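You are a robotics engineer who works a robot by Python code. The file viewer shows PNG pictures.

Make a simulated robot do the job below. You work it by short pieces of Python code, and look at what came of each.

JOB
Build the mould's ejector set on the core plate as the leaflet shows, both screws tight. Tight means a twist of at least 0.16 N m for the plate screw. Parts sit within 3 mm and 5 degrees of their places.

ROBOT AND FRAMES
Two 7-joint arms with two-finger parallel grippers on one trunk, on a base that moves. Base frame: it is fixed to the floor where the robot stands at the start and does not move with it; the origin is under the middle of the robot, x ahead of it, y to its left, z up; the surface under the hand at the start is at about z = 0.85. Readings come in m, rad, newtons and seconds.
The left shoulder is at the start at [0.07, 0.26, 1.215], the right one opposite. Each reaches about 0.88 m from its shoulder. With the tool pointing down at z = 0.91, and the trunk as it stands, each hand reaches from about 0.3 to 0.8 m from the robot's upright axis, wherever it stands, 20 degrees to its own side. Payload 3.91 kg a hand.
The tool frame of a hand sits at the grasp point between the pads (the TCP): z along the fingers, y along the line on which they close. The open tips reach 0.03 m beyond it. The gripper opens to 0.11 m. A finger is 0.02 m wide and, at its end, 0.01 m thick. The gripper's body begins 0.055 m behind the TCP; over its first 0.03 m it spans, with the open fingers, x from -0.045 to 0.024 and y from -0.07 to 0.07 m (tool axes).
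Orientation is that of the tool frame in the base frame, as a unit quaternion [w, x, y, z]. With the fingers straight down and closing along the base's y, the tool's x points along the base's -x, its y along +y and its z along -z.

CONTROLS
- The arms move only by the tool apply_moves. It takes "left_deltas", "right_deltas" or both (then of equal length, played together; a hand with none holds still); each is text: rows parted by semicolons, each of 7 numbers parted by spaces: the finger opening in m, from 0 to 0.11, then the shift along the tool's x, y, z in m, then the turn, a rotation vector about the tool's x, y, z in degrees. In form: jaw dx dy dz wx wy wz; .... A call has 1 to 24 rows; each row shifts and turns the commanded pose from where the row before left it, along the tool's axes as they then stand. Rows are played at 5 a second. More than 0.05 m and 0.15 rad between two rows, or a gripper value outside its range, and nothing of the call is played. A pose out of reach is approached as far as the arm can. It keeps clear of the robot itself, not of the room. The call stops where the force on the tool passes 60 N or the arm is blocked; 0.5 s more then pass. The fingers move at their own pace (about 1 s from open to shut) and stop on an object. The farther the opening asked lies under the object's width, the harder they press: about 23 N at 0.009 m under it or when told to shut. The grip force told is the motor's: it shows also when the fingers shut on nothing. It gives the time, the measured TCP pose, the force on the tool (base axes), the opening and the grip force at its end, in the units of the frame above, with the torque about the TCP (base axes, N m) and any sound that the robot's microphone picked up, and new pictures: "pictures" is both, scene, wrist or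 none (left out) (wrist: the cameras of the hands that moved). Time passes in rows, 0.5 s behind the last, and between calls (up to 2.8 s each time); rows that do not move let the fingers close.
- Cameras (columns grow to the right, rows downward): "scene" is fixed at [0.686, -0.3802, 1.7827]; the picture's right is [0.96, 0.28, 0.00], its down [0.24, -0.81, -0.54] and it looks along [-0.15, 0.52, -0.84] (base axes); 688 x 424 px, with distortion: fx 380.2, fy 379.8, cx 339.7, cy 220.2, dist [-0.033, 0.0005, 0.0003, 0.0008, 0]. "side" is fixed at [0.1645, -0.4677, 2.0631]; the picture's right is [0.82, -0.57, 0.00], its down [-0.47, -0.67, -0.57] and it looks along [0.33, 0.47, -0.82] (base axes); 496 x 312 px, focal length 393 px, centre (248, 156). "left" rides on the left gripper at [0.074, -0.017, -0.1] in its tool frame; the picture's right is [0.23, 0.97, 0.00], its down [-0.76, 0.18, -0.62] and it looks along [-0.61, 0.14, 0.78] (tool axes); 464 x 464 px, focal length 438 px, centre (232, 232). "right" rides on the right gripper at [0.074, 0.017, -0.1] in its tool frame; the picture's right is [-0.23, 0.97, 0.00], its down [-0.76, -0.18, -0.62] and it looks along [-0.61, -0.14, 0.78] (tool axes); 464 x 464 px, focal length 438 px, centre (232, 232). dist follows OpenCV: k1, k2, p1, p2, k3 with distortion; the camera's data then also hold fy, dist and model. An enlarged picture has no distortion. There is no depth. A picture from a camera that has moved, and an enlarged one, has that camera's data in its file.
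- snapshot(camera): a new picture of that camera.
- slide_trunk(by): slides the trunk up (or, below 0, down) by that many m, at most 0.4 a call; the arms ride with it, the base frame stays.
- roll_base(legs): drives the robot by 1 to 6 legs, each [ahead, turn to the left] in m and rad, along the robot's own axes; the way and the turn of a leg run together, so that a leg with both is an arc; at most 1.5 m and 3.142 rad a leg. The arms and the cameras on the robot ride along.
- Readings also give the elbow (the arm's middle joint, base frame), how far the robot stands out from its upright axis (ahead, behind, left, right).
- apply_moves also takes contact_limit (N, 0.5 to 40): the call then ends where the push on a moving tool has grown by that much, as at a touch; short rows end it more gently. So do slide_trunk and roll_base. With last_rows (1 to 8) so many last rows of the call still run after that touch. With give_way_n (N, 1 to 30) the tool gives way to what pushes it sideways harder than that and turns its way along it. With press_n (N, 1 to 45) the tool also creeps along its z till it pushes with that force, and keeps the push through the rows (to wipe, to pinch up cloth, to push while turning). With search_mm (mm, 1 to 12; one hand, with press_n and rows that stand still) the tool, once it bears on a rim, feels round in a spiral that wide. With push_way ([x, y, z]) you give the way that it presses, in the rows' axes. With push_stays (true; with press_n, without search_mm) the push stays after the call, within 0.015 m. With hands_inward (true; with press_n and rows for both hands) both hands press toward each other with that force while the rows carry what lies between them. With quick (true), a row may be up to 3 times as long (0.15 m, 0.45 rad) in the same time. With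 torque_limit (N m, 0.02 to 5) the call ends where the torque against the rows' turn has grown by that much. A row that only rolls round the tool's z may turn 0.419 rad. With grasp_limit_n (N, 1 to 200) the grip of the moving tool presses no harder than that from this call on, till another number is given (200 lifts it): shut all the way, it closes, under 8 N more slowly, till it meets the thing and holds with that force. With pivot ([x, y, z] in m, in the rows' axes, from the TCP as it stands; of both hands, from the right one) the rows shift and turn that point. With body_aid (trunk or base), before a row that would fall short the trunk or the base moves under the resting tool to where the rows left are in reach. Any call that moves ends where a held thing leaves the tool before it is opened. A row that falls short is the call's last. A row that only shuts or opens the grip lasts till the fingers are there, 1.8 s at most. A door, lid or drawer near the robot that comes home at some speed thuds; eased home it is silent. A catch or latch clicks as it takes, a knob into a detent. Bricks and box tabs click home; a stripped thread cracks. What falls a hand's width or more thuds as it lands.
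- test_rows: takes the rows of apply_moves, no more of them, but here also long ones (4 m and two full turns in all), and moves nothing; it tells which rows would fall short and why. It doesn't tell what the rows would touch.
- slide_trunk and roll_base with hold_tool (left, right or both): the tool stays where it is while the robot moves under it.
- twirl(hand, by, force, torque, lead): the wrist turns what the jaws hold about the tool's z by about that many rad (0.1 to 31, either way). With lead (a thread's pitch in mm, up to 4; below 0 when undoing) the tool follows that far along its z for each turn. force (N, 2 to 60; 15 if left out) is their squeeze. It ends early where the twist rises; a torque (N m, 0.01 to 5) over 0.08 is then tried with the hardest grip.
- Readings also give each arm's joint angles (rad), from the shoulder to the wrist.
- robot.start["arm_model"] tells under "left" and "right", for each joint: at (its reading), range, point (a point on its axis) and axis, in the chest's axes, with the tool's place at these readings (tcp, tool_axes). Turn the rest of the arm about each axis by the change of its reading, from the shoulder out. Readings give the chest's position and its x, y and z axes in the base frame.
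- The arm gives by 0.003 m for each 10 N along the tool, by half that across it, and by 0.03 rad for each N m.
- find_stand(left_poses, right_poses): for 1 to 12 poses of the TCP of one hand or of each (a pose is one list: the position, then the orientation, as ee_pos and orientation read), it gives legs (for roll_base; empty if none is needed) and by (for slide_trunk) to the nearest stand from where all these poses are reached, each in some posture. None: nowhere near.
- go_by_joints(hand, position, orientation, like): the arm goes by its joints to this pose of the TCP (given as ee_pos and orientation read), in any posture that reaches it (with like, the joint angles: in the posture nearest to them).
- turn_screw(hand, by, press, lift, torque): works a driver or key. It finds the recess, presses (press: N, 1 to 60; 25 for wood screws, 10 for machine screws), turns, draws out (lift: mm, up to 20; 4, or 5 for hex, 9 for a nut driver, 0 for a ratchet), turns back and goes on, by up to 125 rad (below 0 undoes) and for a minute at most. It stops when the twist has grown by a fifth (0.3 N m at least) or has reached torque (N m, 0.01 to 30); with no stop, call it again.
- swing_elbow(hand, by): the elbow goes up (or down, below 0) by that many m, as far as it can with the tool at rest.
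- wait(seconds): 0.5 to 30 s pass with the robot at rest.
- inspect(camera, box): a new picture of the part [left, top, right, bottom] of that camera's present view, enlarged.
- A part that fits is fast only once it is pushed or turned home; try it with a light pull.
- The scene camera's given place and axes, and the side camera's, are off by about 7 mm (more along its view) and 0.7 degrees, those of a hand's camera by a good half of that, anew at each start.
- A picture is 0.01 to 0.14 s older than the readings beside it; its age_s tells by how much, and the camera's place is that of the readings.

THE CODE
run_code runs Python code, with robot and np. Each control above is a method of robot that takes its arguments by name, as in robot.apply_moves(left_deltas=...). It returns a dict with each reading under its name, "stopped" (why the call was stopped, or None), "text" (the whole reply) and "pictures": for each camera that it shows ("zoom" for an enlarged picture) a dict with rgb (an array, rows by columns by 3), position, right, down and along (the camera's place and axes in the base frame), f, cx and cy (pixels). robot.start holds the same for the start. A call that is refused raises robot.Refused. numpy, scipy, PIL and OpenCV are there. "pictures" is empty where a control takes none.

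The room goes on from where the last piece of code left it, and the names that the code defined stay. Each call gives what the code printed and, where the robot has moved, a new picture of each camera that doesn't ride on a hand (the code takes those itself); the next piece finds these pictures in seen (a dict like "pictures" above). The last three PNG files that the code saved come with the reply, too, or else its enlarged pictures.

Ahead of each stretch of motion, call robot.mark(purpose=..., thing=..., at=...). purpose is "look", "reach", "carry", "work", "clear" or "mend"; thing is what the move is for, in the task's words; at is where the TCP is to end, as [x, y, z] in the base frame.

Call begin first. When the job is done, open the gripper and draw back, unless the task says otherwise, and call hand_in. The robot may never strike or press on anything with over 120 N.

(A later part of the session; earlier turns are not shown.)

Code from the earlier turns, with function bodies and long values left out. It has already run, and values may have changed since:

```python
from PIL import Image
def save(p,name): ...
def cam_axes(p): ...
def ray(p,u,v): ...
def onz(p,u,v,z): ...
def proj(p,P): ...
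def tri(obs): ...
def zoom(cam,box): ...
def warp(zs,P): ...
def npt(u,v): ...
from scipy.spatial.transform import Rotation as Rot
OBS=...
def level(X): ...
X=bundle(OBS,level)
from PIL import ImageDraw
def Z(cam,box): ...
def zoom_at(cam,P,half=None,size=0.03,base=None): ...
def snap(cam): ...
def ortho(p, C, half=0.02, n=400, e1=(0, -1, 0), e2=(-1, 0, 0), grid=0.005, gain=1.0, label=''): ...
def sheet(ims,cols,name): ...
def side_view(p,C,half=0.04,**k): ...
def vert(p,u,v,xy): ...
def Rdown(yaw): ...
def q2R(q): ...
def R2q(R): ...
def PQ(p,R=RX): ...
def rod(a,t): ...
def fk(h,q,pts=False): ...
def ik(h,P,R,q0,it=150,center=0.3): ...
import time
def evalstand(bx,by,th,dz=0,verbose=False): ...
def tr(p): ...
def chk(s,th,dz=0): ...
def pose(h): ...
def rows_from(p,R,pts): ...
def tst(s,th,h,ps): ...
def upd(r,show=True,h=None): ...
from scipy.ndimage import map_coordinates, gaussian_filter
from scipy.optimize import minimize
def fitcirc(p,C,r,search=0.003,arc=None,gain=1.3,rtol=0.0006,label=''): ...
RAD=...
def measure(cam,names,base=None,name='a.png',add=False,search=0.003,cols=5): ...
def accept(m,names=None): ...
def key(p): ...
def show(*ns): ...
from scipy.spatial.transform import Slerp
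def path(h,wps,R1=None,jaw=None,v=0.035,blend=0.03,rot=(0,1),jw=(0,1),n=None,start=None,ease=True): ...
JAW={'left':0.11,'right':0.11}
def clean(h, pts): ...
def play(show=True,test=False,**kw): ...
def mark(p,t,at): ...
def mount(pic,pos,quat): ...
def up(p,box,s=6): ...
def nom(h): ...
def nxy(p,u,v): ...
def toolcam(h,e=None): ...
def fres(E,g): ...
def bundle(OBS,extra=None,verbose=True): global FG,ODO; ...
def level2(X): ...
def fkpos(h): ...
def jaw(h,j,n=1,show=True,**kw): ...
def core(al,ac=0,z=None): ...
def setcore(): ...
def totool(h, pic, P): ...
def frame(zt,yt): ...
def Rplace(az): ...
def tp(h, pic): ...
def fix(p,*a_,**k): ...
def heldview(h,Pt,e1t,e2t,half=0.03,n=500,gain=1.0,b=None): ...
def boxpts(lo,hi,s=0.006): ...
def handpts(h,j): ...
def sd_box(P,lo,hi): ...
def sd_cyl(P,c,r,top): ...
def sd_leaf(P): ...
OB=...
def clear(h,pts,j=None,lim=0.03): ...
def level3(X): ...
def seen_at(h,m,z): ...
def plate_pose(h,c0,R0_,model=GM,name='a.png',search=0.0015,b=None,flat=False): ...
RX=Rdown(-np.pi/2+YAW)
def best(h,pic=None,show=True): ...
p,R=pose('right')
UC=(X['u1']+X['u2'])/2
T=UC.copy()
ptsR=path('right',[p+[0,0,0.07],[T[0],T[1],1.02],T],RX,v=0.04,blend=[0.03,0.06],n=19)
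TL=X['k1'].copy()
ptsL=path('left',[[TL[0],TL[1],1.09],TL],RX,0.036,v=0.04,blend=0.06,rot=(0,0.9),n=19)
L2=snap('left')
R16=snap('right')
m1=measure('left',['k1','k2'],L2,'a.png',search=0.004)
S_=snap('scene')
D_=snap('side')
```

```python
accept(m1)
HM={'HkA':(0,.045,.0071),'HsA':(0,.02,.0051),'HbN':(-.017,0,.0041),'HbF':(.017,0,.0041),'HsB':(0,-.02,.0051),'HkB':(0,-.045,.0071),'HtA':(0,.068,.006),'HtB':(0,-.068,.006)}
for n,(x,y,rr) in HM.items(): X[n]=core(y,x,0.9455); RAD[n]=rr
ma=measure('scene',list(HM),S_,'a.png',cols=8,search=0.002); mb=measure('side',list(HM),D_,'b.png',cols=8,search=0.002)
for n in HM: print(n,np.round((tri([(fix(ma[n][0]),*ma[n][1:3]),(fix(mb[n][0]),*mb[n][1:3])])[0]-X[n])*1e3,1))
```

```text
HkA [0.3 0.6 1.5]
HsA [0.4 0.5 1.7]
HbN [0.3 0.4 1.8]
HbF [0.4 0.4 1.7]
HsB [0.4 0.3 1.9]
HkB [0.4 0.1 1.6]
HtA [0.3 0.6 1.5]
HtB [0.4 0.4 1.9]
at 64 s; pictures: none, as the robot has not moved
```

```python
accept(ma); accept(mb)
def level4(X):
    out=level3(X); z=np.array([X[n][2] for n in HM]); out+=list((z-z.mean())/0.0004)
    return out
bundle(OBS,level4); show('HkA','HkB','HsA','HsB','HbN','HbF','HtA','HtB','pkA','pkB','k1','k2')
def grab_pin(nm,m,thing):
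    T=seen_at('left',m[nm],X[nm][2]); T[2]=X[nm][2]-0.009+0.030
    mark('reach',thing,T)
    r=play(left=path('left',[[T[0],T[1],T[2]+0.018],T],RX,v=0.012))
    r=jaw('left',0.0)
    b=snap('left'); mm=measure('left',[nm],b,'a.png'); save(b,'b.png')
    p,R=pose('left'); Ht=R.inv().apply(seen_at('left',mm[nm],X[nm][2])-p); print('head top in tool',np.round(Ht*1e3,1)); return Ht
Ht=grab_pin('k1',m1,'black return pin')
```

```text
cost 70.6 odo [ 0.41 -0.28 -0.49] finger [ 9.71  0.89 29.96] fres 0.8
scene [ 2.3 -1.3 -4.4] [ 0.03  0.26 -0.51]
side [-2.6 -2.  -4.5] [ 0.02 -0.15 -0.3 ]
right [ 2.3 -2.6  5.1] [-0.24  0.04  0.13]
left [4.7 1.5 9.9] [0.11 0.19 0.09]
nz [('r', [-0.0, 0.3, -0.1, -0.6, -0.1, -0.3]), ('r', [-0.8, -0.9, -0.2, 0.5, -0.4, -0.1]), ('r', [0.5, 0.1, 0.0, -0.0, 0.2, 0.0]), ('r', [-0.2, 0.6, 0.2, -0.4, -0.1, -0.1]), ('r', [-0.4, 0.4, 0.2, -0.2, -0.1, -0.2])]
[('r_c1', 'side', [-0.9, 2.7]), ('kr1', 'side', [1.2, -3.6])]
HkA [0.5687 0.1995 0.9471]
HkB [0.5677 0.109  0.9471]
HsA [0.5685 0.1745 0.9472]
HsB [0.568  0.1344 0.9472]
HbN [0.5512 0.1546 0.9472]
HbF [0.5853 0.1542 0.9472]
HtA [0.5689 0.2225 0.9471]
HtB [0.5675 0.0865 0.9472]
pkA [0.5684 0.1991 0.905 ]
pkB [0.5674 0.1091 0.905 ]
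k1 [0.69   0.3528 0.9398]
k2 [0.6906 0.3927 0.9396]
left t 65.0 p [0.6882 0.3545 0.9614] z [0.0028 0.0028] yaw -90.65 F [-0.7, 0.7, 0.8] M [0.02, 0.0, 0.0] jaw 0.0362 0.1 stop: None
  err mm [-0.4  1.5  0.6] rot [ 0.16 -0.16  0.03] rows 5
   ["left joints allow a turn about the tool's z of: [4.014, -2.269]"]
left t 65.8 p [0.6887 0.3543 0.9614] z [0.0028 0.0028] yaw -90.65 F [0.6, -0.5, 0.2] M [0.03, 0.0, 0.01] jaw 0.0168 22.9 stop: None
head top in tool [-2.2  0.1 21.6]
at 66 s; pictures: scene, side, a.png, b.png
```

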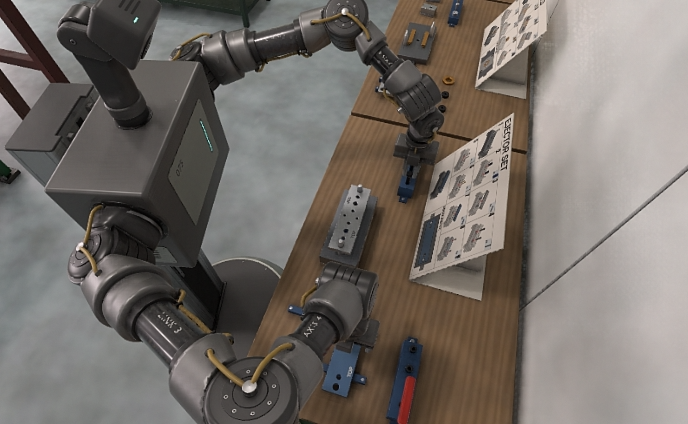

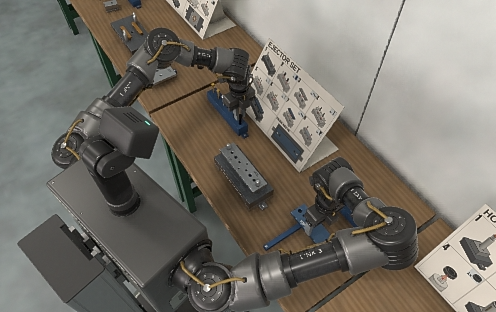

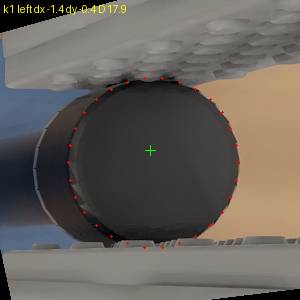

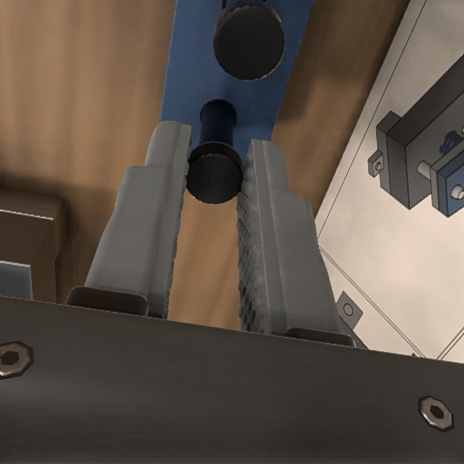

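```python
def carry_pin(hole,Ht,thing,L=0.088,gap=0.012):
    p,R=pose('left'); T=X[hole]-RX.apply(Ht); T[2]=X[hole][2]+gap+L+Ht[2]
    pts=path('left',[[p[0],p[1],1.06],[T[0]+0.012,T[1]+0.02,T[2]+0.018],T],RX,v=0.026,blend=[0.042,0.02])
    mark('carry',thing,[T[0],T[1],X[hole][2]+0.031])
    return play(left=pts)
r=carry_pin('HkB',Ht,'black return pin')
L3=snap('left'); save(L3,'b.png')
za=zoom_at('left',X['HkB']+[0,0,0.012],size=0.03,base=L3); zb=zoom_at('scene',X['HkB']+[0,0,0.03],size=0.045); zc=zoom_at('side',X['HkB']+[0,0,0.03],size=0.045)
save(za,'a.png'); save(np.hstack([zb['rgb'][:312],zc['rgb']]),'c.png')
```

```text
left t 69.7 p [0.5673 0.1084 1.0731] z [-0.0043 -0.0099] yaw -90.73 F [-0.2, -0.7, -1.5] M [0.0, 0.02, 0.0] jaw 0.0168 22.9 stop: None
  err mm [-0.3 -2.8  4.3] rot [-0.57  0.25 -0.05] rows 17
   ["left joints allow a turn about the tool's z of: [4.712, -1.396]"]
at 70 s; pictures: scene, side, b.png, a.png, c.png
```

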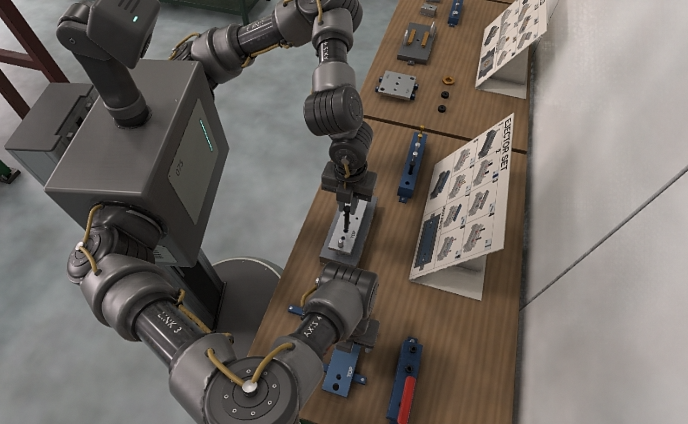

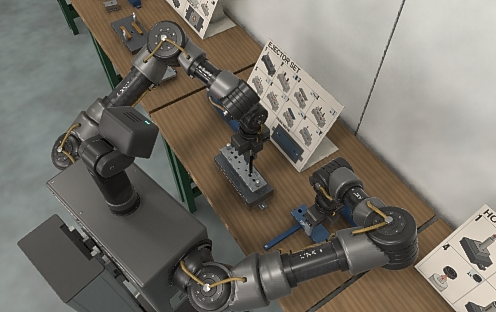

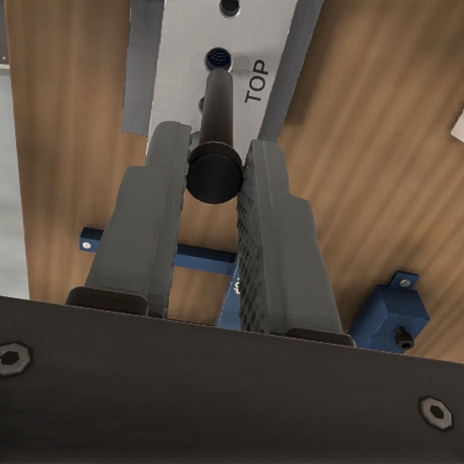

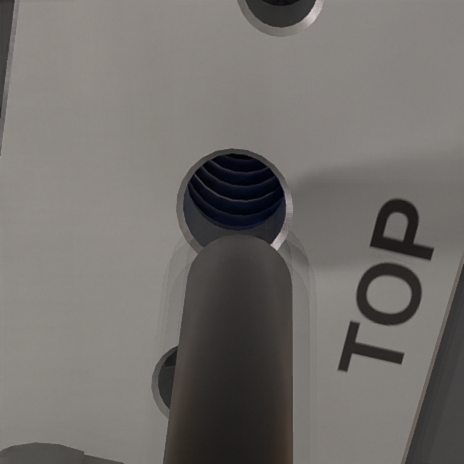

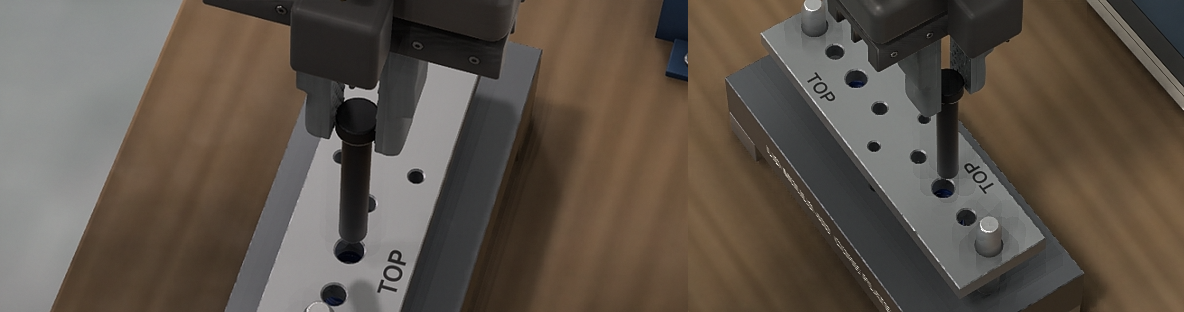

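```python
def grads(z,sg=1.2,gain=1.5):
    im=255*(z['rgb']/255.)**(1/gain)
    return (np.stack([gaussian_filter(im[...,c],sg,order=(0,1)) for c in range(3)],-1),np.stack([gaussian_filter(im[...,c],sg,order=(1,0)) for c in range(3)],-1))
def shifted(z,ref,refnames,b):
    # re-pose the picture so that the reference holes appear at their model places
    ds=[]
    for n in refnames:
        u,v=proj(fix(z),X[n]); hh,ww=z['rgb'].shape[:2]
        if 25<u<ww-25 and 25<v<hh-25:
            P,uv,im=fitcirc(z,X[n],RAD[n],search=0.0021,rtol=0.0002); ds.append(P-X[n])
    q=fix(z); q['cam']='none'
    if ds: q['position']=q['position']-np.median(ds,0)
    return q,np.round(np.array(ds)[:,:2]*1e3,1).tolist() if ds else []
def fit_pin(h,hole,Ht,r,L,refs,cams=('scene','side'),hmax=0.05,name='a.png',head_w=1.0,ref_fixed=False):
    p,R=pose(h); b=snap(h); H=X[hole]
    head=best(h,b,False)+R.apply(Ht); tip0=head+R.apply([0,0,L])
    zs=[]
    z=zoom_at(h,H+[0,0.008,0.012],size=0.036,base=b); q,ds=shifted(z,hole,refs,b); zs.append(q); print(h,'ref shifts',ds)
    t,A=toolcam(h); Rq=cam_axes(q).T@A; pq=q['position']-Rq@t; head=pq+Rq@Ht; tip0=head+Rq@np.array([0,0,L])
    for c in cams:
        z=zoom_at(c,H+[0,0,0.03],size=0.04); q=fix(z); q['cam']='none'; zs.append(q)
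    def outline(x,q):
        tip=x[:3]; ax=np.array([x[3],x[4],1.0]); ax/=np.linalg.norm(ax); v=q['position']-tip; v-=ax*(v@ax); v/=np.linalg.norm(v); n=np.cross(ax,v)
        s=np.linspace(0.002,hmax,30)[:,None]; th=np.radians(np.linspace(-65,65,24))[:,None]
        P=np.vstack([tip+ax*s+r*n,tip+ax*s-r*n,tip+r*(np.cos(th)*v+np.sin(th)*n)])
        Tn=np.vstack([np.tile(ax,(60,1)),-np.sin(th)*v+np.cos(th)*n])
        uv=proj(q,P); d=proj(q,P+Tn*1e-4)-uv; d/=np.linalg.norm(d,axis=1)[:,None]
        return uv,np.stack([-d[:,1],d[:,0]],1)
    x=np.concatenate([tip0,-(Rq[:2,2]/-Rq[2,2])])
    def score(x,G):
        s=0
        for q,(gx,gy) in zip(zs,G):
            uv,nn=outline(x,q); g=np.stack([map_coordinates(gx[...,c],[uv[:,1],uv[:,0]],order=1)*nn[:,0]+map_coordinates(gy[...,c],[uv[:,1],uv[:,0]],order=1)*nn[:,1] for c in range(3)],-1)
            s-=np.mean(np.sqrt(np.linalg.norm(g,axis=1)))
        e=x[:2]+x[3:5]*(head[2]-x[2])-head[:2]
        return s+head_w*0.02*(e@e)/0.001**2
    G=[grads(q,2.0) for q in zs]; cand=[]
    for dz in np.arange(-0.012,0.0121,0.0015):
        for dy in np.arange(-0.005,0.0051,0.001):
            for dx in (-0.001,0,0.001):
                t_=tip0+[dx,dy,dz]; xx=np.concatenate([t_,(head[:2]-t_[:2])/(head[2]-t_[2])]); cand.append((score(xx,G),xx))
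    cand.sort(key=lambda c:c[0]); G=[grads(q,1.0) for q in zs]; outs=[]
    for s0,xx in cand[:4]:
        o=minimize(score,xx,args=(G,),method='Nelder-Mead',options=dict(initial_simplex=np.vstack([xx,xx+np.diag([4e-4]*3+[.006]*2)]),xatol=2e-5,fatol=1e-4,maxiter=400)); outs.append((o.fun,o.x))
    x=min(outs,key=lambda c:c[0])[1]; ims=[]
    for q in zs:
        I=Image.fromarray((255*(q['rgb']/255.)**(1/1.5)).astype(np.uint8)); uv,_=outline(x,q); c=proj(q,x[:3]+[0,0,0.012]); l,t_=int(c[0]-100),int(c[1]-100)
        I=I.crop((l,t_,l+200,t_+200)).resize((500,500),Image.BICUBIC); D=ImageDraw.Draw(I)
        for u,v in (uv-[l,t_]+.5)*2.5: D.ellipse([u-1,v-1,u+1,v+1],fill=(255,0,0))
        for u,v in (proj(q,H+RAD[hole]*np.array([[np.cos(a),np.sin(a),0] for a in np.linspace(0,6.28,24)]))-[l,t_]+.5)*2.5: D.ellipse([u-1,v-1,u+1,v+1],fill=(0,255,0))
        ims.append(np.array(I))
    sheet(ims,len(ims),name)
    print('tip-hole mm',np.round((x[:3]-H)*1e3,2),'lean deg',np.round(np.degrees(x[3:]),2),'L',round(head[2]-x[2],4),'head res',np.round((x[:2]+x[3:5]*(head[2]-x[2])-head[:2])*1e3,1),'tool lean',np.round(np.degrees(Rq[:2,2]/Rq[2,2]),2))
    return x
best('left')
t=time.time(); xp=fit_pin('left','HkB',Ht,0.006,0.085,['HsB','HkB','HbN','HbF']); print(time.time()-t)
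```

```text
ee [0.5673 0.1084 1.0731] cam [0.5688 0.1088 1.0727] fk [0.5686 0.1084 1.0713]
left ref shifts [[-0.5, -0.7]]
tip-hole mm [ 1.5  -1.87 20.83] lean deg [-0.15  1.16] L 0.083 head res [-0.3  1.5] tool lean [0.24 0.49]
2.5276565551757812
at 70 s; pictures: a.png
```

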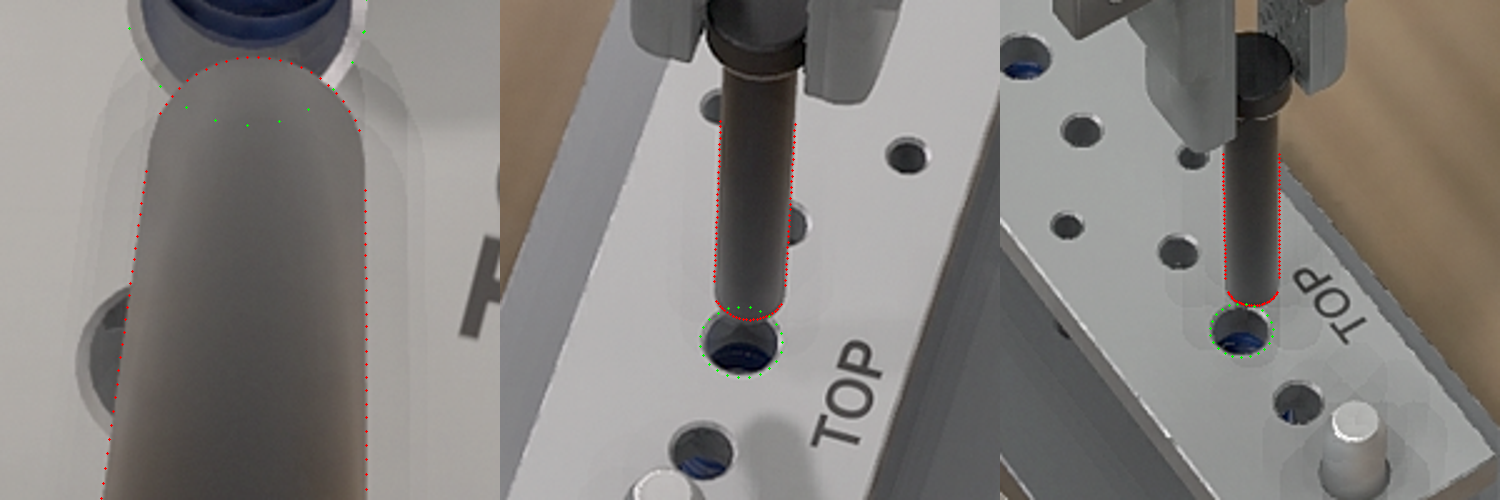

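```python
def insert_pin(hole,xp,thing,k=0.7,lim=8,endgap=0.0015):
    p,R=pose('left'); H=X[hole]; pb=best('left',None,False)
    dR=Rot.from_rotvec([k*xp[4],-k*xp[3],0]); Rn=dR*R
    arm=pb-xp[:3]
    sh=np.array([H[0]-xp[0],H[1]-xp[1],0])+(dR.apply(arm)-arm); sh[2]=0
    gap=xp[2]-H[2]; zend=H[2]+0.030+endgap+(p[2]-pb[2])
    P1=p+sh-[0,0,max(gap-0.007,0.002)]; P2=P1.copy(); P2[2]=zend
    pts=[(p+(P1-p)*t,Slerp([0,1],Rot.concatenate([R,Rn]))(t),JAW['left']) for t in (0.3,0.7,1.0)]
    zs_=[P1[2]-d for d in (0.002,0.004,0.006,0.008,0.011,0.015)]; zs_+=list(np.linspace(zs_[-1],zend+0.003,max(2,int((zs_[-1]-zend)/0.005)))[1:])+[zend]
    pts+=[(np.array([P1[0],P1[1],z]),Rn,JAW['left']) for z in zs_]
    if len(pts)>24:
        pts=pts[:9]+[(np.array([P1[0],P1[1],z]),Rn,JAW['left']) for z in list(np.linspace(zs_[5],zend+0.003,15)[1:])+[zend]]
    mark('carry',thing,P2)
    r=play(left=pts,contact_limit=lim)
    print('fingertips over plate',round(best('left',None,False)[2]-0.03-H[2],4))
    b=snap('left'); save(zoom_at('left',H+[0,0,0.005],size=0.035,base=b),'a.png'); save(zoom_at('scene',H,size=0.05),'b.png')
    return r
r=insert_pin('HkB',xp,'black return pin')
```

```text
left t 74.5 p [0.5667 0.1106 0.9774] z [-0.0056  0.0085] yaw -90.81 F [2.1, -0.9, 2.6] M [-0.04, -0.11, 0.01] jaw 0.0168 23.1 stop: None
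  err mm [ 0.7  1.8 -1.5] rot [ 0.24 -0.03 -0.08] rows 22
   ["left joints allow a turn about the tool's z of: [4.712, -1.396]"]
fingertips over plate 0.0006
at 75 s; pictures: scene, side, a.png, b.png
```

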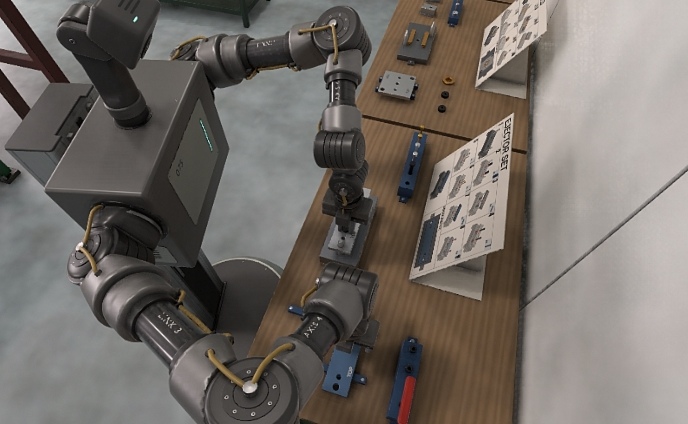

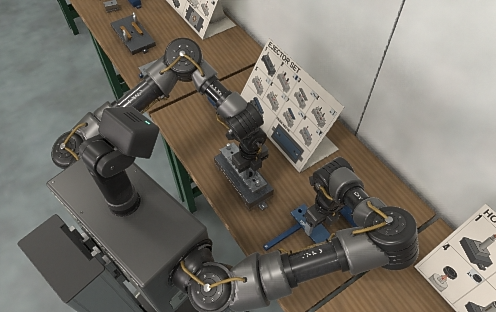

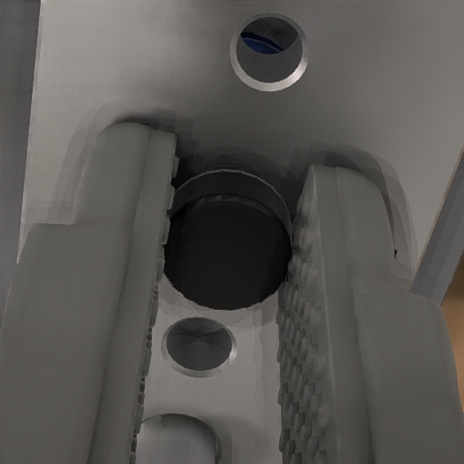

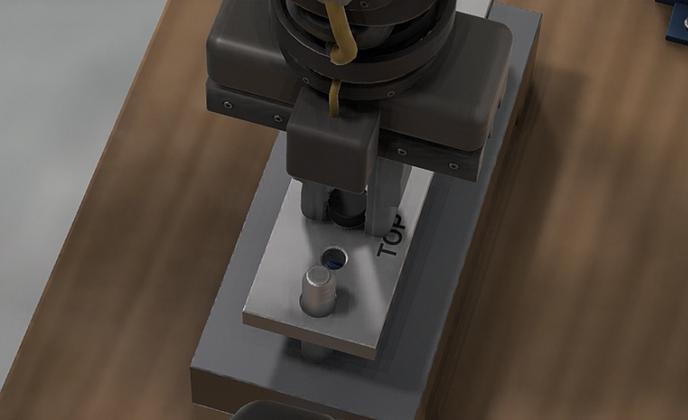

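```python
def next_pin(nm,thing,op=0.03,op2=0.034,prev='pin'):
    p,R=pose('left')
    mark('clear',prev,p+[0,0,0.045])
    r=jaw('left',op)
    T=X[nm].copy(); T[2]=0.985
    pts=path('left',[p+[0,0,0.05],[T[0],T[1],1.025],T],RX,op2,v=0.04,blend=[0.025,0.03],jw=(0.3,0.6))
    mark('reach',thing,[T[0],T[1],0.961])
    r=play(left=pts)
    b=snap('left'); save(b,'b.png'); best('left',b)
    m=measure('left',[nm],b,'a.png',search=0.004)
    save(zoom_at('scene',core(0,0,0.947),size=0.09),'c.png')
    return m
m1=next_pin('k2','black return pin',prev='black return pin')
```

```text
left t 75.2 p [0.5637 0.111  0.9787] z [-0.0056  0.0085] yaw -90.81 F [-2.1, 0.8, 3.6] M [0.02, 0.02, -0.04] jaw 0.0294 0.1 stop: None
left t 78.2 p [0.6931 0.3923 0.982 ] z [-0.0014  0.0014] yaw -90.81 F [-0.5, -0.3, -0.6] M [0.01, 0.02, 0.03] jaw 0.0341 0.0 stop: None
  err mm [ 2.5 -0.4 -3. ] rot [ 0.08  0.08 -0.13] rows 12
   ["left joints allow a turn about the tool's z of: [3.84, -2.443]"]
ee [0.6931 0.3923 0.982 ] cam [0.6924 0.3918 0.9813] fk [0.6918 0.3926 0.9824]
at 78 s; pictures: scene, side, b.png, a.png, c.png
```

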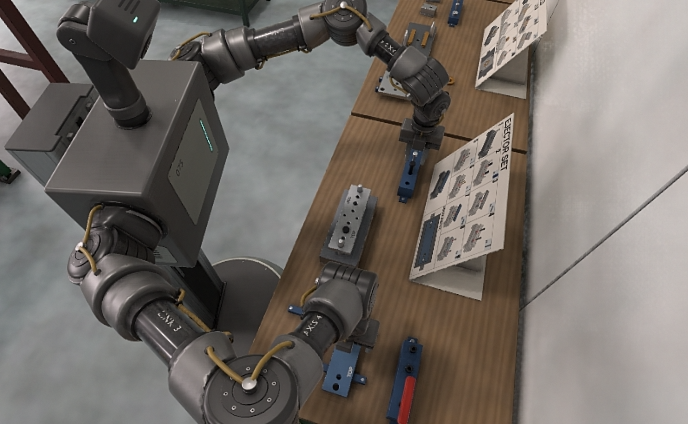

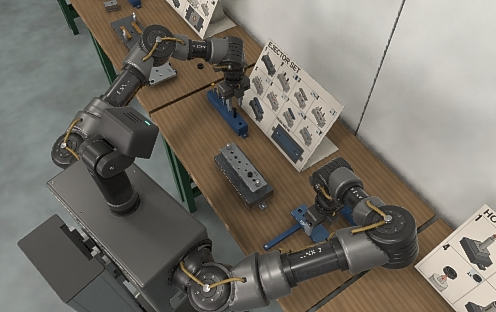

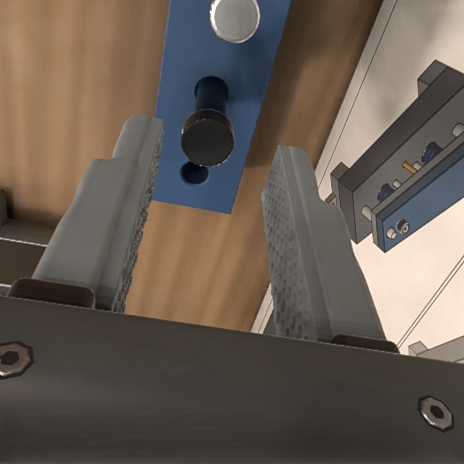

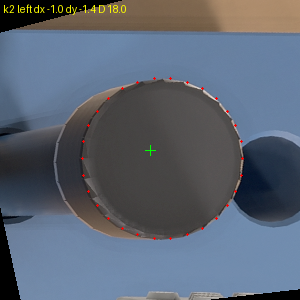

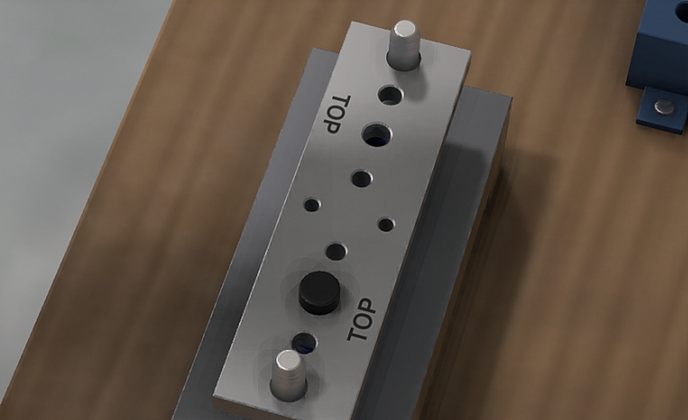

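```python
def grab_pin(nm,m,thing,depth=0.008):
    T=seen_at('left',m[nm],X[nm][2]); T[2]=X[nm][2]-depth+0.030
    mark('reach',thing,T)
    r=play(left=path('left',[[T[0],T[1],T[2]+0.012],T],RX,v=0.010,blend=0.008))
    r=jaw('left',0.0)
    b=snap('left'); mm=measure('left',[nm],b,'c.png')
    p,R=pose('left'); pb=best('left',b,False); Ht=R.inv().apply(seen_at('left',mm[nm],X[nm][2]+p[2]-pb[2])-p); print('head top in tool',np.round(Ht*1e3,1)); return Ht
def carry_pin(hole,Ht,thing,L=0.084,gap=0.012):
    p,R=pose('left'); T=X[hole]-RX.apply(Ht); T[2]=X[hole][2]+gap+L+Ht[2]
    pts=path('left',[[p[0],p[1],1.06],[T[0]+0.04,T[1]+0.012,T[2]+0.018],[T[0],T[1],T[2]+0.014],T],RX,v=0.026,blend=[0.042,0.03,0.012])
    tip=np.array([P+R_.apply(Ht+[0,0,L]) for P,R_,_ in pts]); tip=np.vstack([a_+(b_-a_)*np.linspace(0,1,8)[:,None] for a_,b_ in zip(tip[:-1],tip[1:])])
    print('tip clearance to post',round(OB['postA'](tip).min()-0.006,4))
    assert OB['postA'](tip).min()>0.016
    mark('carry',thing,[T[0],T[1],X[hole][2]+0.032])
    return play(left=pts)
Ht=grab_pin('k2',m1,'black return pin')
r=carry_pin('HkA',Ht,'black return pin'); best('left')
xp=fit_pin('left','HkA',Ht,0.006,0.083,['HkA','HtA','HsA'])
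```

```text
left t 79.2 p [0.6901 0.3915 0.9626] z [-0.0028  0.0028] yaw -90.24 F [-0.5, -0.5, 0.4] M [-0.01, -0.01, 0.0] jaw 0.0341 0.0 stop: None
  err mm [-0.1  0.4  1. ] rot [0.16 0.16 0.44] rows 3
   ["left joints allow a turn about the tool's z of: [3.84, -2.443]"]
left t 80.0 p [0.6904 0.3915 0.9621] z [0.     0.0028] yaw -90.24 F [0.0, 0.4, 0.2] M [-0.02, 0.0, 0.01] jaw 0.0171 22.7 stop: None
head top in tool [ 0.1  0.1 22.5]
tip clearance to post 0.0297
left t 83.6 p [0.5683 0.2014 1.0671] z [-0.0028 -0.0028] yaw -90.81 F [0.7, -0.4, 0.2] M [-0.01, -0.02, 0.02] jaw 0.0171 22.5 stop: None
  err mm [-0.3  2.   1.4] rot [-0.16  0.16 -0.13] rows 16
   ["left joints allow a turn about the tool's z of: [4.538, -1.571]"]
ee [0.5683 0.2014 1.0671] cam [0.5682 0.2017 1.0659] fk [0.5684 0.2006 1.0657]
left ref shifts [[-0.9, -0.7], [-0.9, -0.5], [-1.2, -0.8]]
tip-hole mm [-0.57  3.81 10.84] lean deg [ 0.69 -0.91] L 0.0855 head res [ 0.1 -0.2] tool lean [0.23 0.28]
at 84 s; pictures: scene, side, c.png, a.png
```

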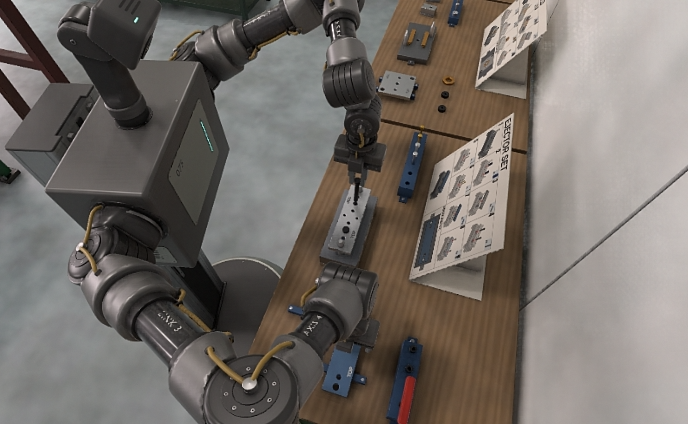

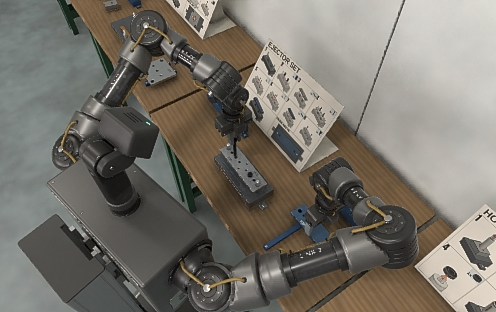

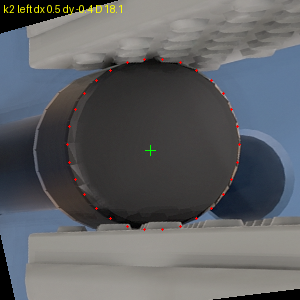

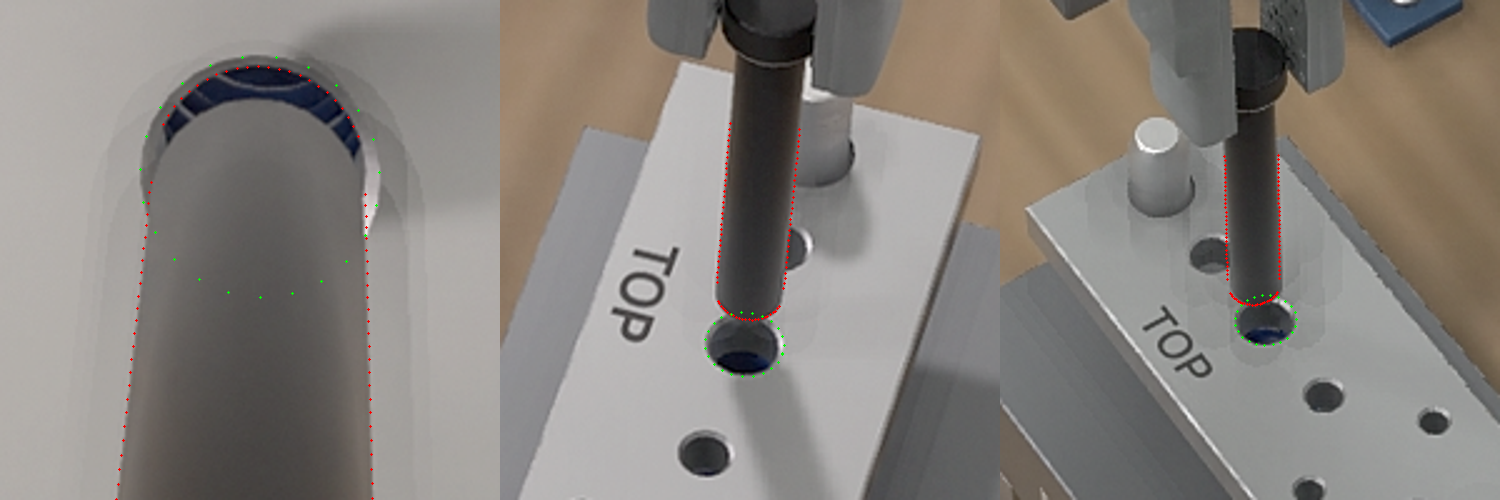

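```python
def fit_pin(h,hole,Ht,r,L,refs,cams=('scene','side'),hmax=0.05,name='a.png',Ls=0.0012,dyr=0.005):
    p,R=pose(h); b=snap(h); H=X[hole]
    zs=[]
    z=zoom_at(h,H+[0,0.008,0.012],size=0.036,base=b); q,ds=shifted(z,hole,refs,b); zs.append(q); print(h,'ref shifts',ds)
    t,A=toolcam(h); Rq=cam_axes(q).T@A; pq=q['position']-Rq@t; head=pq+Rq@Ht; tip0=head+Rq@np.array([0,0,L])
    for c in cams:
        z=zoom_at(c,H+[0,0,0.03],size=0.04); q=fix(z); q['cam']='none'; zs.append(q)
    def outline(x,q):
        tip=x[:3]; ax=np.array([x[3],x[4],1.0]); ax/=np.linalg.norm(ax); v=q['position']-tip; v-=ax*(v@ax); v/=np.linalg.norm(v); n=np.cross(ax,v)
        s=np.linspace(0.002,hmax,30)[:,None]; th=np.radians(np.linspace(-65,65,24))[:,None]
        P=np.vstack([tip+ax*s+r*n,tip+ax*s-r*n,tip+r*(np.cos(th)*v+np.sin(th)*n)])
        Tn=np.vstack([np.tile(ax,(60,1)),-np.sin(th)*v+np.cos(th)*n])
        uv=proj(q,P); d=proj(q,P+Tn*1e-4)-uv; d/=np.linalg.norm(d,axis=1)[:,None]
        return uv,np.stack([-d[:,1],d[:,0]],1)
    def score(x,G):
        s=0
        for q,(gx,gy) in zip(zs,G):
            uv,nn=outline(x,q); g=np.stack([map_coordinates(gx[...,c],[uv[:,1],uv[:,0]],order=1)*nn[:,0]+map_coordinates(gy[...,c],[uv[:,1],uv[:,0]],order=1)*nn[:,1] for c in range(3)],-1)
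            s-=np.mean(np.sqrt(np.linalg.norm(g,axis=1)))
        e=x[:2]+x[3:5]*(head[2]-x[2])-head[:2]
        return s+0.04*(e@e)/0.001**2+0.1*((head[2]-x[2]-L)/Ls)**2
    G=[grads(q,2.0) for q in zs]; cand=[]
    for dz in np.linspace(-2*Ls,2*Ls,7):
        for dy in np.arange(-dyr,dyr+1e-4,0.0007):
            for dx in (-0.002,-0.0014,-0.0007,0,0.0007,0.0014,0.002):
                t_=tip0+[dx,dy,dz]; xx=np.concatenate([t_,(head[:2]-t_[:2])/(head[2]-t_[2])]); cand.append((score(xx,G),xx))
    cand.sort(key=lambda c:c[0]); G=[grads(q,1.0) for q in zs]; outs=[]
    for s0,xx in cand[:8]:
        o=minimize(score,xx,args=(G,),method='Nelder-Mead',options=dict(initial_simplex=np.vstack([xx,xx+np.diag([4e-4]*3+[.006]*2)]),xatol=2e-5,fatol=1e-4,maxiter=400)); outs.append((o.fun,o.x))
    x=min(outs,key=lambda c:c[0])[1]; ims=[]
    for q in zs:
        I=Image.fromarray((255*(q['rgb']/255.)**(1/1.5)).astype(np.uint8)); uv,_=outline(x,q); c=proj(q,x[:3]+[0,0,0.004]); l,t_=int(c[0]-100),int(c[1]-100)
        I=I.crop((l,t_,l+200,t_+200)).resize((500,500),Image.BICUBIC); D=ImageDraw.Draw(I)
        for u,v in (uv-[l,t_]+.5)*2.5: D.ellipse([u-1,v-1,u+1,v+1],fill=(255,0,0))
        for u,v in (proj(q,H+RAD[hole]*np.array([[np.cos(a),np.sin(a),0] for a in np.linspace(0,6.28,24)]))-[l,t_]+.5)*2.5: D.ellipse([u-1,v-1,u+1,v+1],fill=(0,255,0))
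        ims.append(np.array(I))
    sheet(ims,len(ims),name)
    print('tip-hole mm',np.round((x[:3]-H)*1e3,2),'lean deg',np.round(np.degrees(x[3:]),2),'L',round(head[2]-x[2],4),'head res',np.round((x[:2]+x[3:5]*(head[2]-x[2])-head[:2])*1e3,1),'tool lean',np.round(np.degrees(Rq[:2,2]/Rq[2,2]),2))
    return x
xp=fit_pin('left','HkA',Ht,0.006,0.083,['HtA','HsA'])
```

```text
left ref shifts [[-0.9, -0.5], [-1.2, -0.8]]
tip-hole mm [-0.3   2.61 12.54] lean deg [0.46 0.98] L 0.0838 head res [-0.1  1.3] tool lean [0.23 0.28]
at 84 s; pictures: a.png
```

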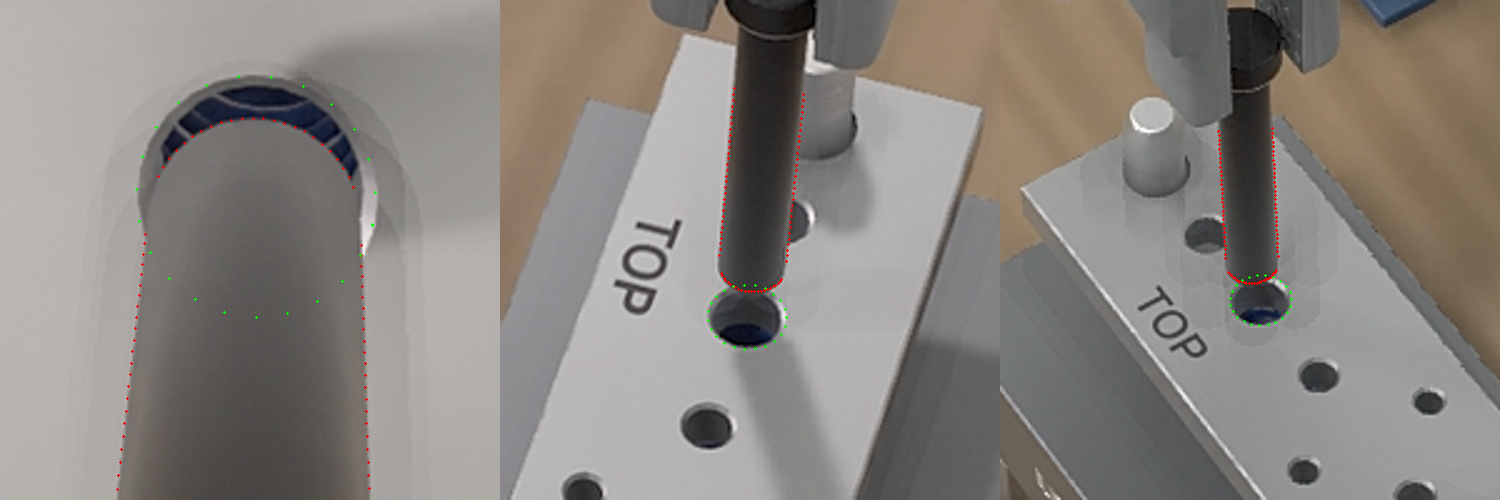

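```python
xp[3]+=0.0001/0.083; xp[4]-=0.0011/0.083
r=insert_pin('HkA',xp,'black return pin',endgap=0.003)
```

```text
left t 88.8 p [0.5676 0.1972 0.9802] z [ 0.0057 -0.    ] yaw -90.81 F [1.2, 1.2, -0.6] M [0.06, -0.04, 0.02] jaw 0.0171 22.7 stop: None
  err mm [-0.3 -1.3 -0.6] rot [ 0.01 -0.11  0.  ] rows 22
   ["left joints allow a turn about the tool's z of: [4.538, -1.571]"]
fingertips over plate 0.0032
at 89 s; pictures: scene, side, a.png, b.png
```

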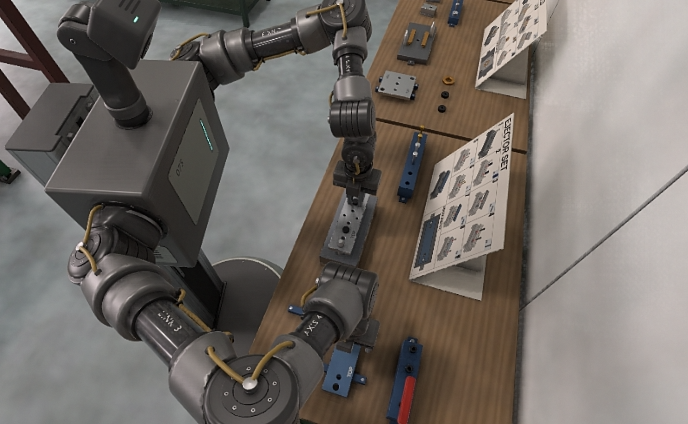

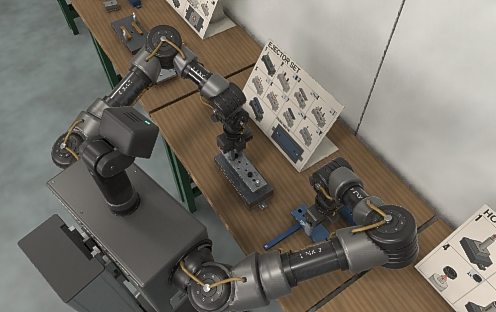

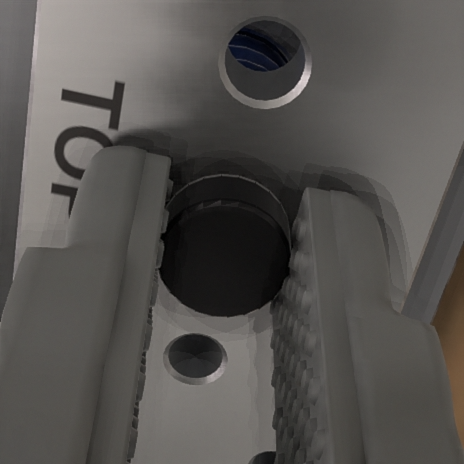

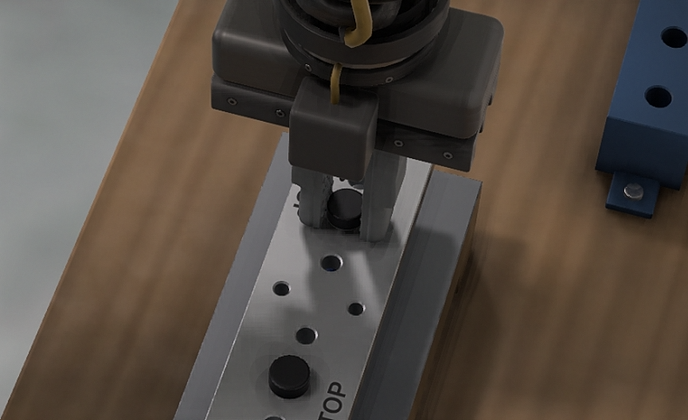

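```python
m1=next_pin('s1','silver ejector pin',op=0.03,op2=0.03,prev='black return pin')
```

```text
left t 89.3 p [0.568  0.1982 0.9808] z [ 0.0057 -0.    ] yaw -90.81 F [0.5, 0.0, -0.7] M [0.03, -0.02, 0.01] jaw 0.0298 0.0 stop: None
left t 92.0 p [0.6923 0.433  0.9838] z [-0.     -0.0028] yaw -90.81 F [-0.1, 0.1, 0.4] M [-0.02, -0.01, 0.01] jaw 0.0298 0.1 stop: None
  err mm [ 1.4  0.8 -1.2] rot [-0.16  0.   -0.13] rows 11
   ["left joints allow a turn about the tool's z of: [3.665, -2.618]"]
ee [0.6923 0.433  0.9838] cam [0.6921 0.4338 0.9839] fk [0.6911 0.4329 0.9839]
at 92 s; pictures: scene, side, b.png, a.png, c.png
```

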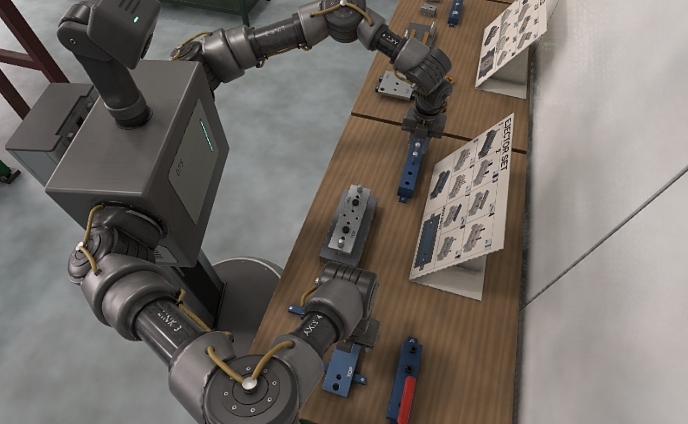

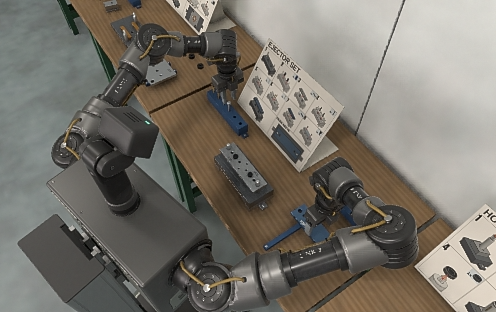

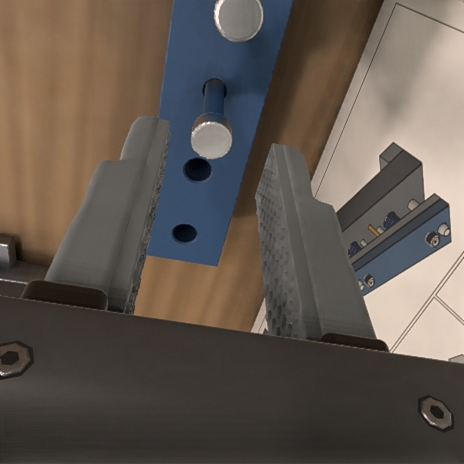

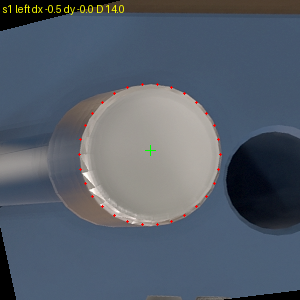

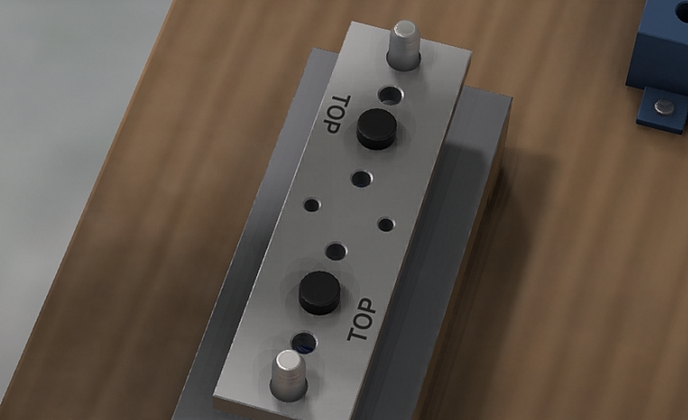

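```python
Ht=grab_pin('s1',m1,'silver ejector pin')
r=carry_pin('HsB',Ht,'silver ejector pin',gap=0.014); best('left')
xp=fit_pin('left','HsB',Ht,0.004,0.083,['HsB','HbN','HbF'])
```

```text
left t 93.0 p [0.6889 0.4318 0.9615] z [ 0.0014 -0.0043] yaw -90.81 F [-0.5, -0.3, 0.3] M [0.03, 0.01, 0.0] jaw 0.0298 0.0 stop: None
  err mm [-1.7 -0.3 -0.2] rot [-0.24 -0.08 -0.13] rows 4
   ["left joints allow a turn about the tool's z of: [3.665, -2.618]"]
left t 93.8 p [0.6891 0.4314 0.9615] z [-0.0042  0.0043] yaw -90.81 F [-0.6, 0.8, -0.4] M [-0.03, -0.01, -0.03] jaw 0.0127 23.4 stop: None
head top in tool [ 1.1 -0.  22.3]
tip clearance to post 0.0511
left t 98.0 p [0.5693 0.1315 1.0686] z [ 0.0042 -0.0014] yaw -90.16 F [-0.5, 0.1, -0.6] M [0.01, 0.01, -0.01] jaw 0.0127 23.1 stop: None
  err mm [ 1.3 -1.8  1.1] rot [-0.08 -0.24  0.52] rows 19
   ["left joints allow a turn about the tool's z of: [4.712, -1.396]"]
ee [0.5693 0.1315 1.0686] cam [0.5701 0.1328 1.068 ] fk [0.568  0.1312 1.0676]
left ref shifts [[-0.6, 0.5], [-0.6, 0.4], [-0.6, 0.5]]
tip-hole mm [ 3.42 -1.14 14.25] lean deg [-0.86  0.85] L 0.0842 head res [-0.2  1.1] tool lean [-0.09  0.08]
at 98 s; pictures: scene, side, c.png, a.png
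```

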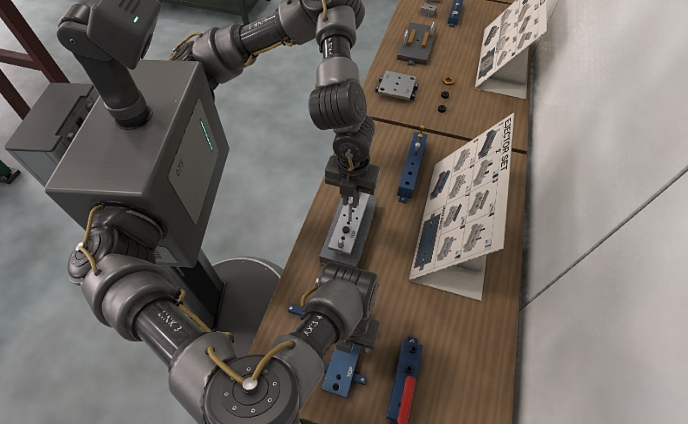

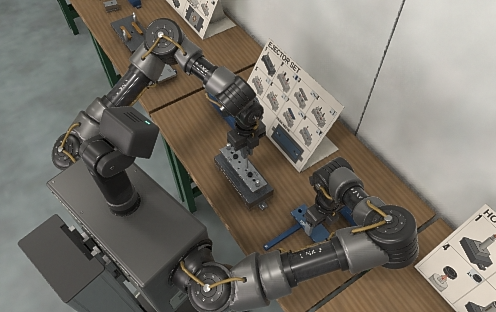

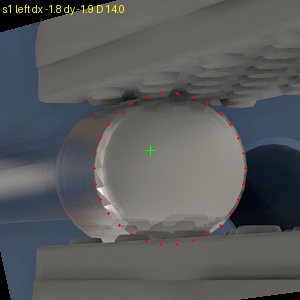

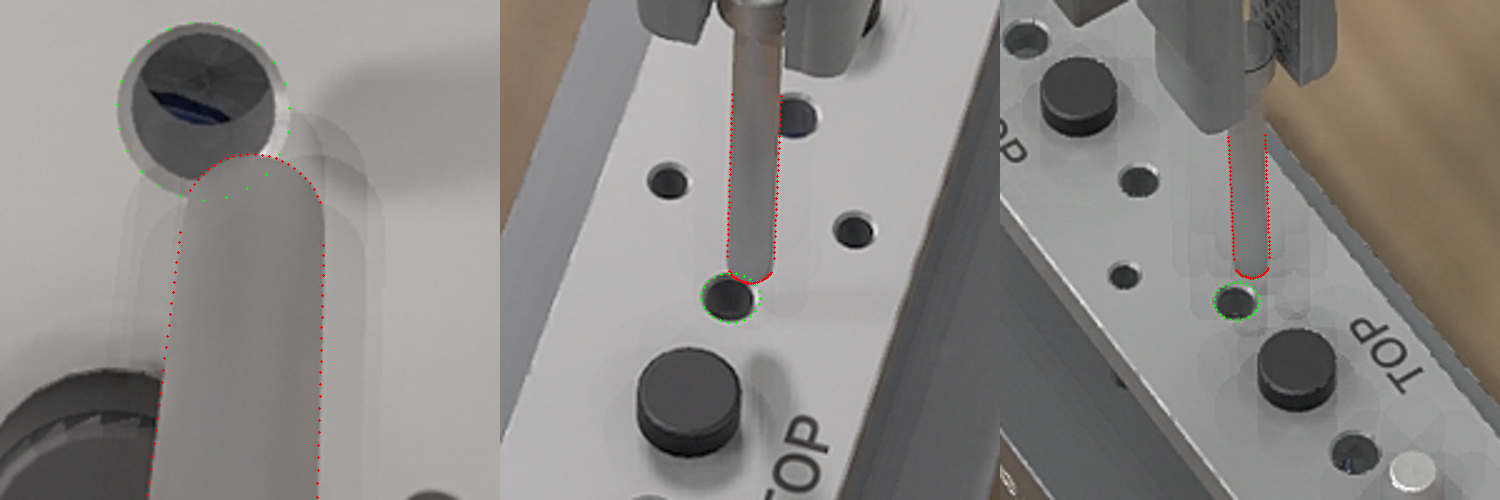

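```python
xp[3]+=0.0001/0.083; xp[4]-=0.0007/0.083
r=insert_pin('HsB',xp,'silver ejector pin',endgap=0.003,lim=7)
```

```text
left t 103.1 p [0.5666 0.1325 0.9812] z [-0.0085  0.0028] yaw -90.24 F [2.7, -0.7, 0.4] M [0.02, -0.04, 0.01] jaw 0.0127 23.4 stop: None
  err mm [-0.3  0.3  0.7] rot [-0.01  0.17 -0.08] rows 22
   ["left joints allow a turn about the tool's z of: [4.712, -1.396]"]
fingertips over plate 0.0033
at 103 s; pictures: scene, side, a.png, b.png
```

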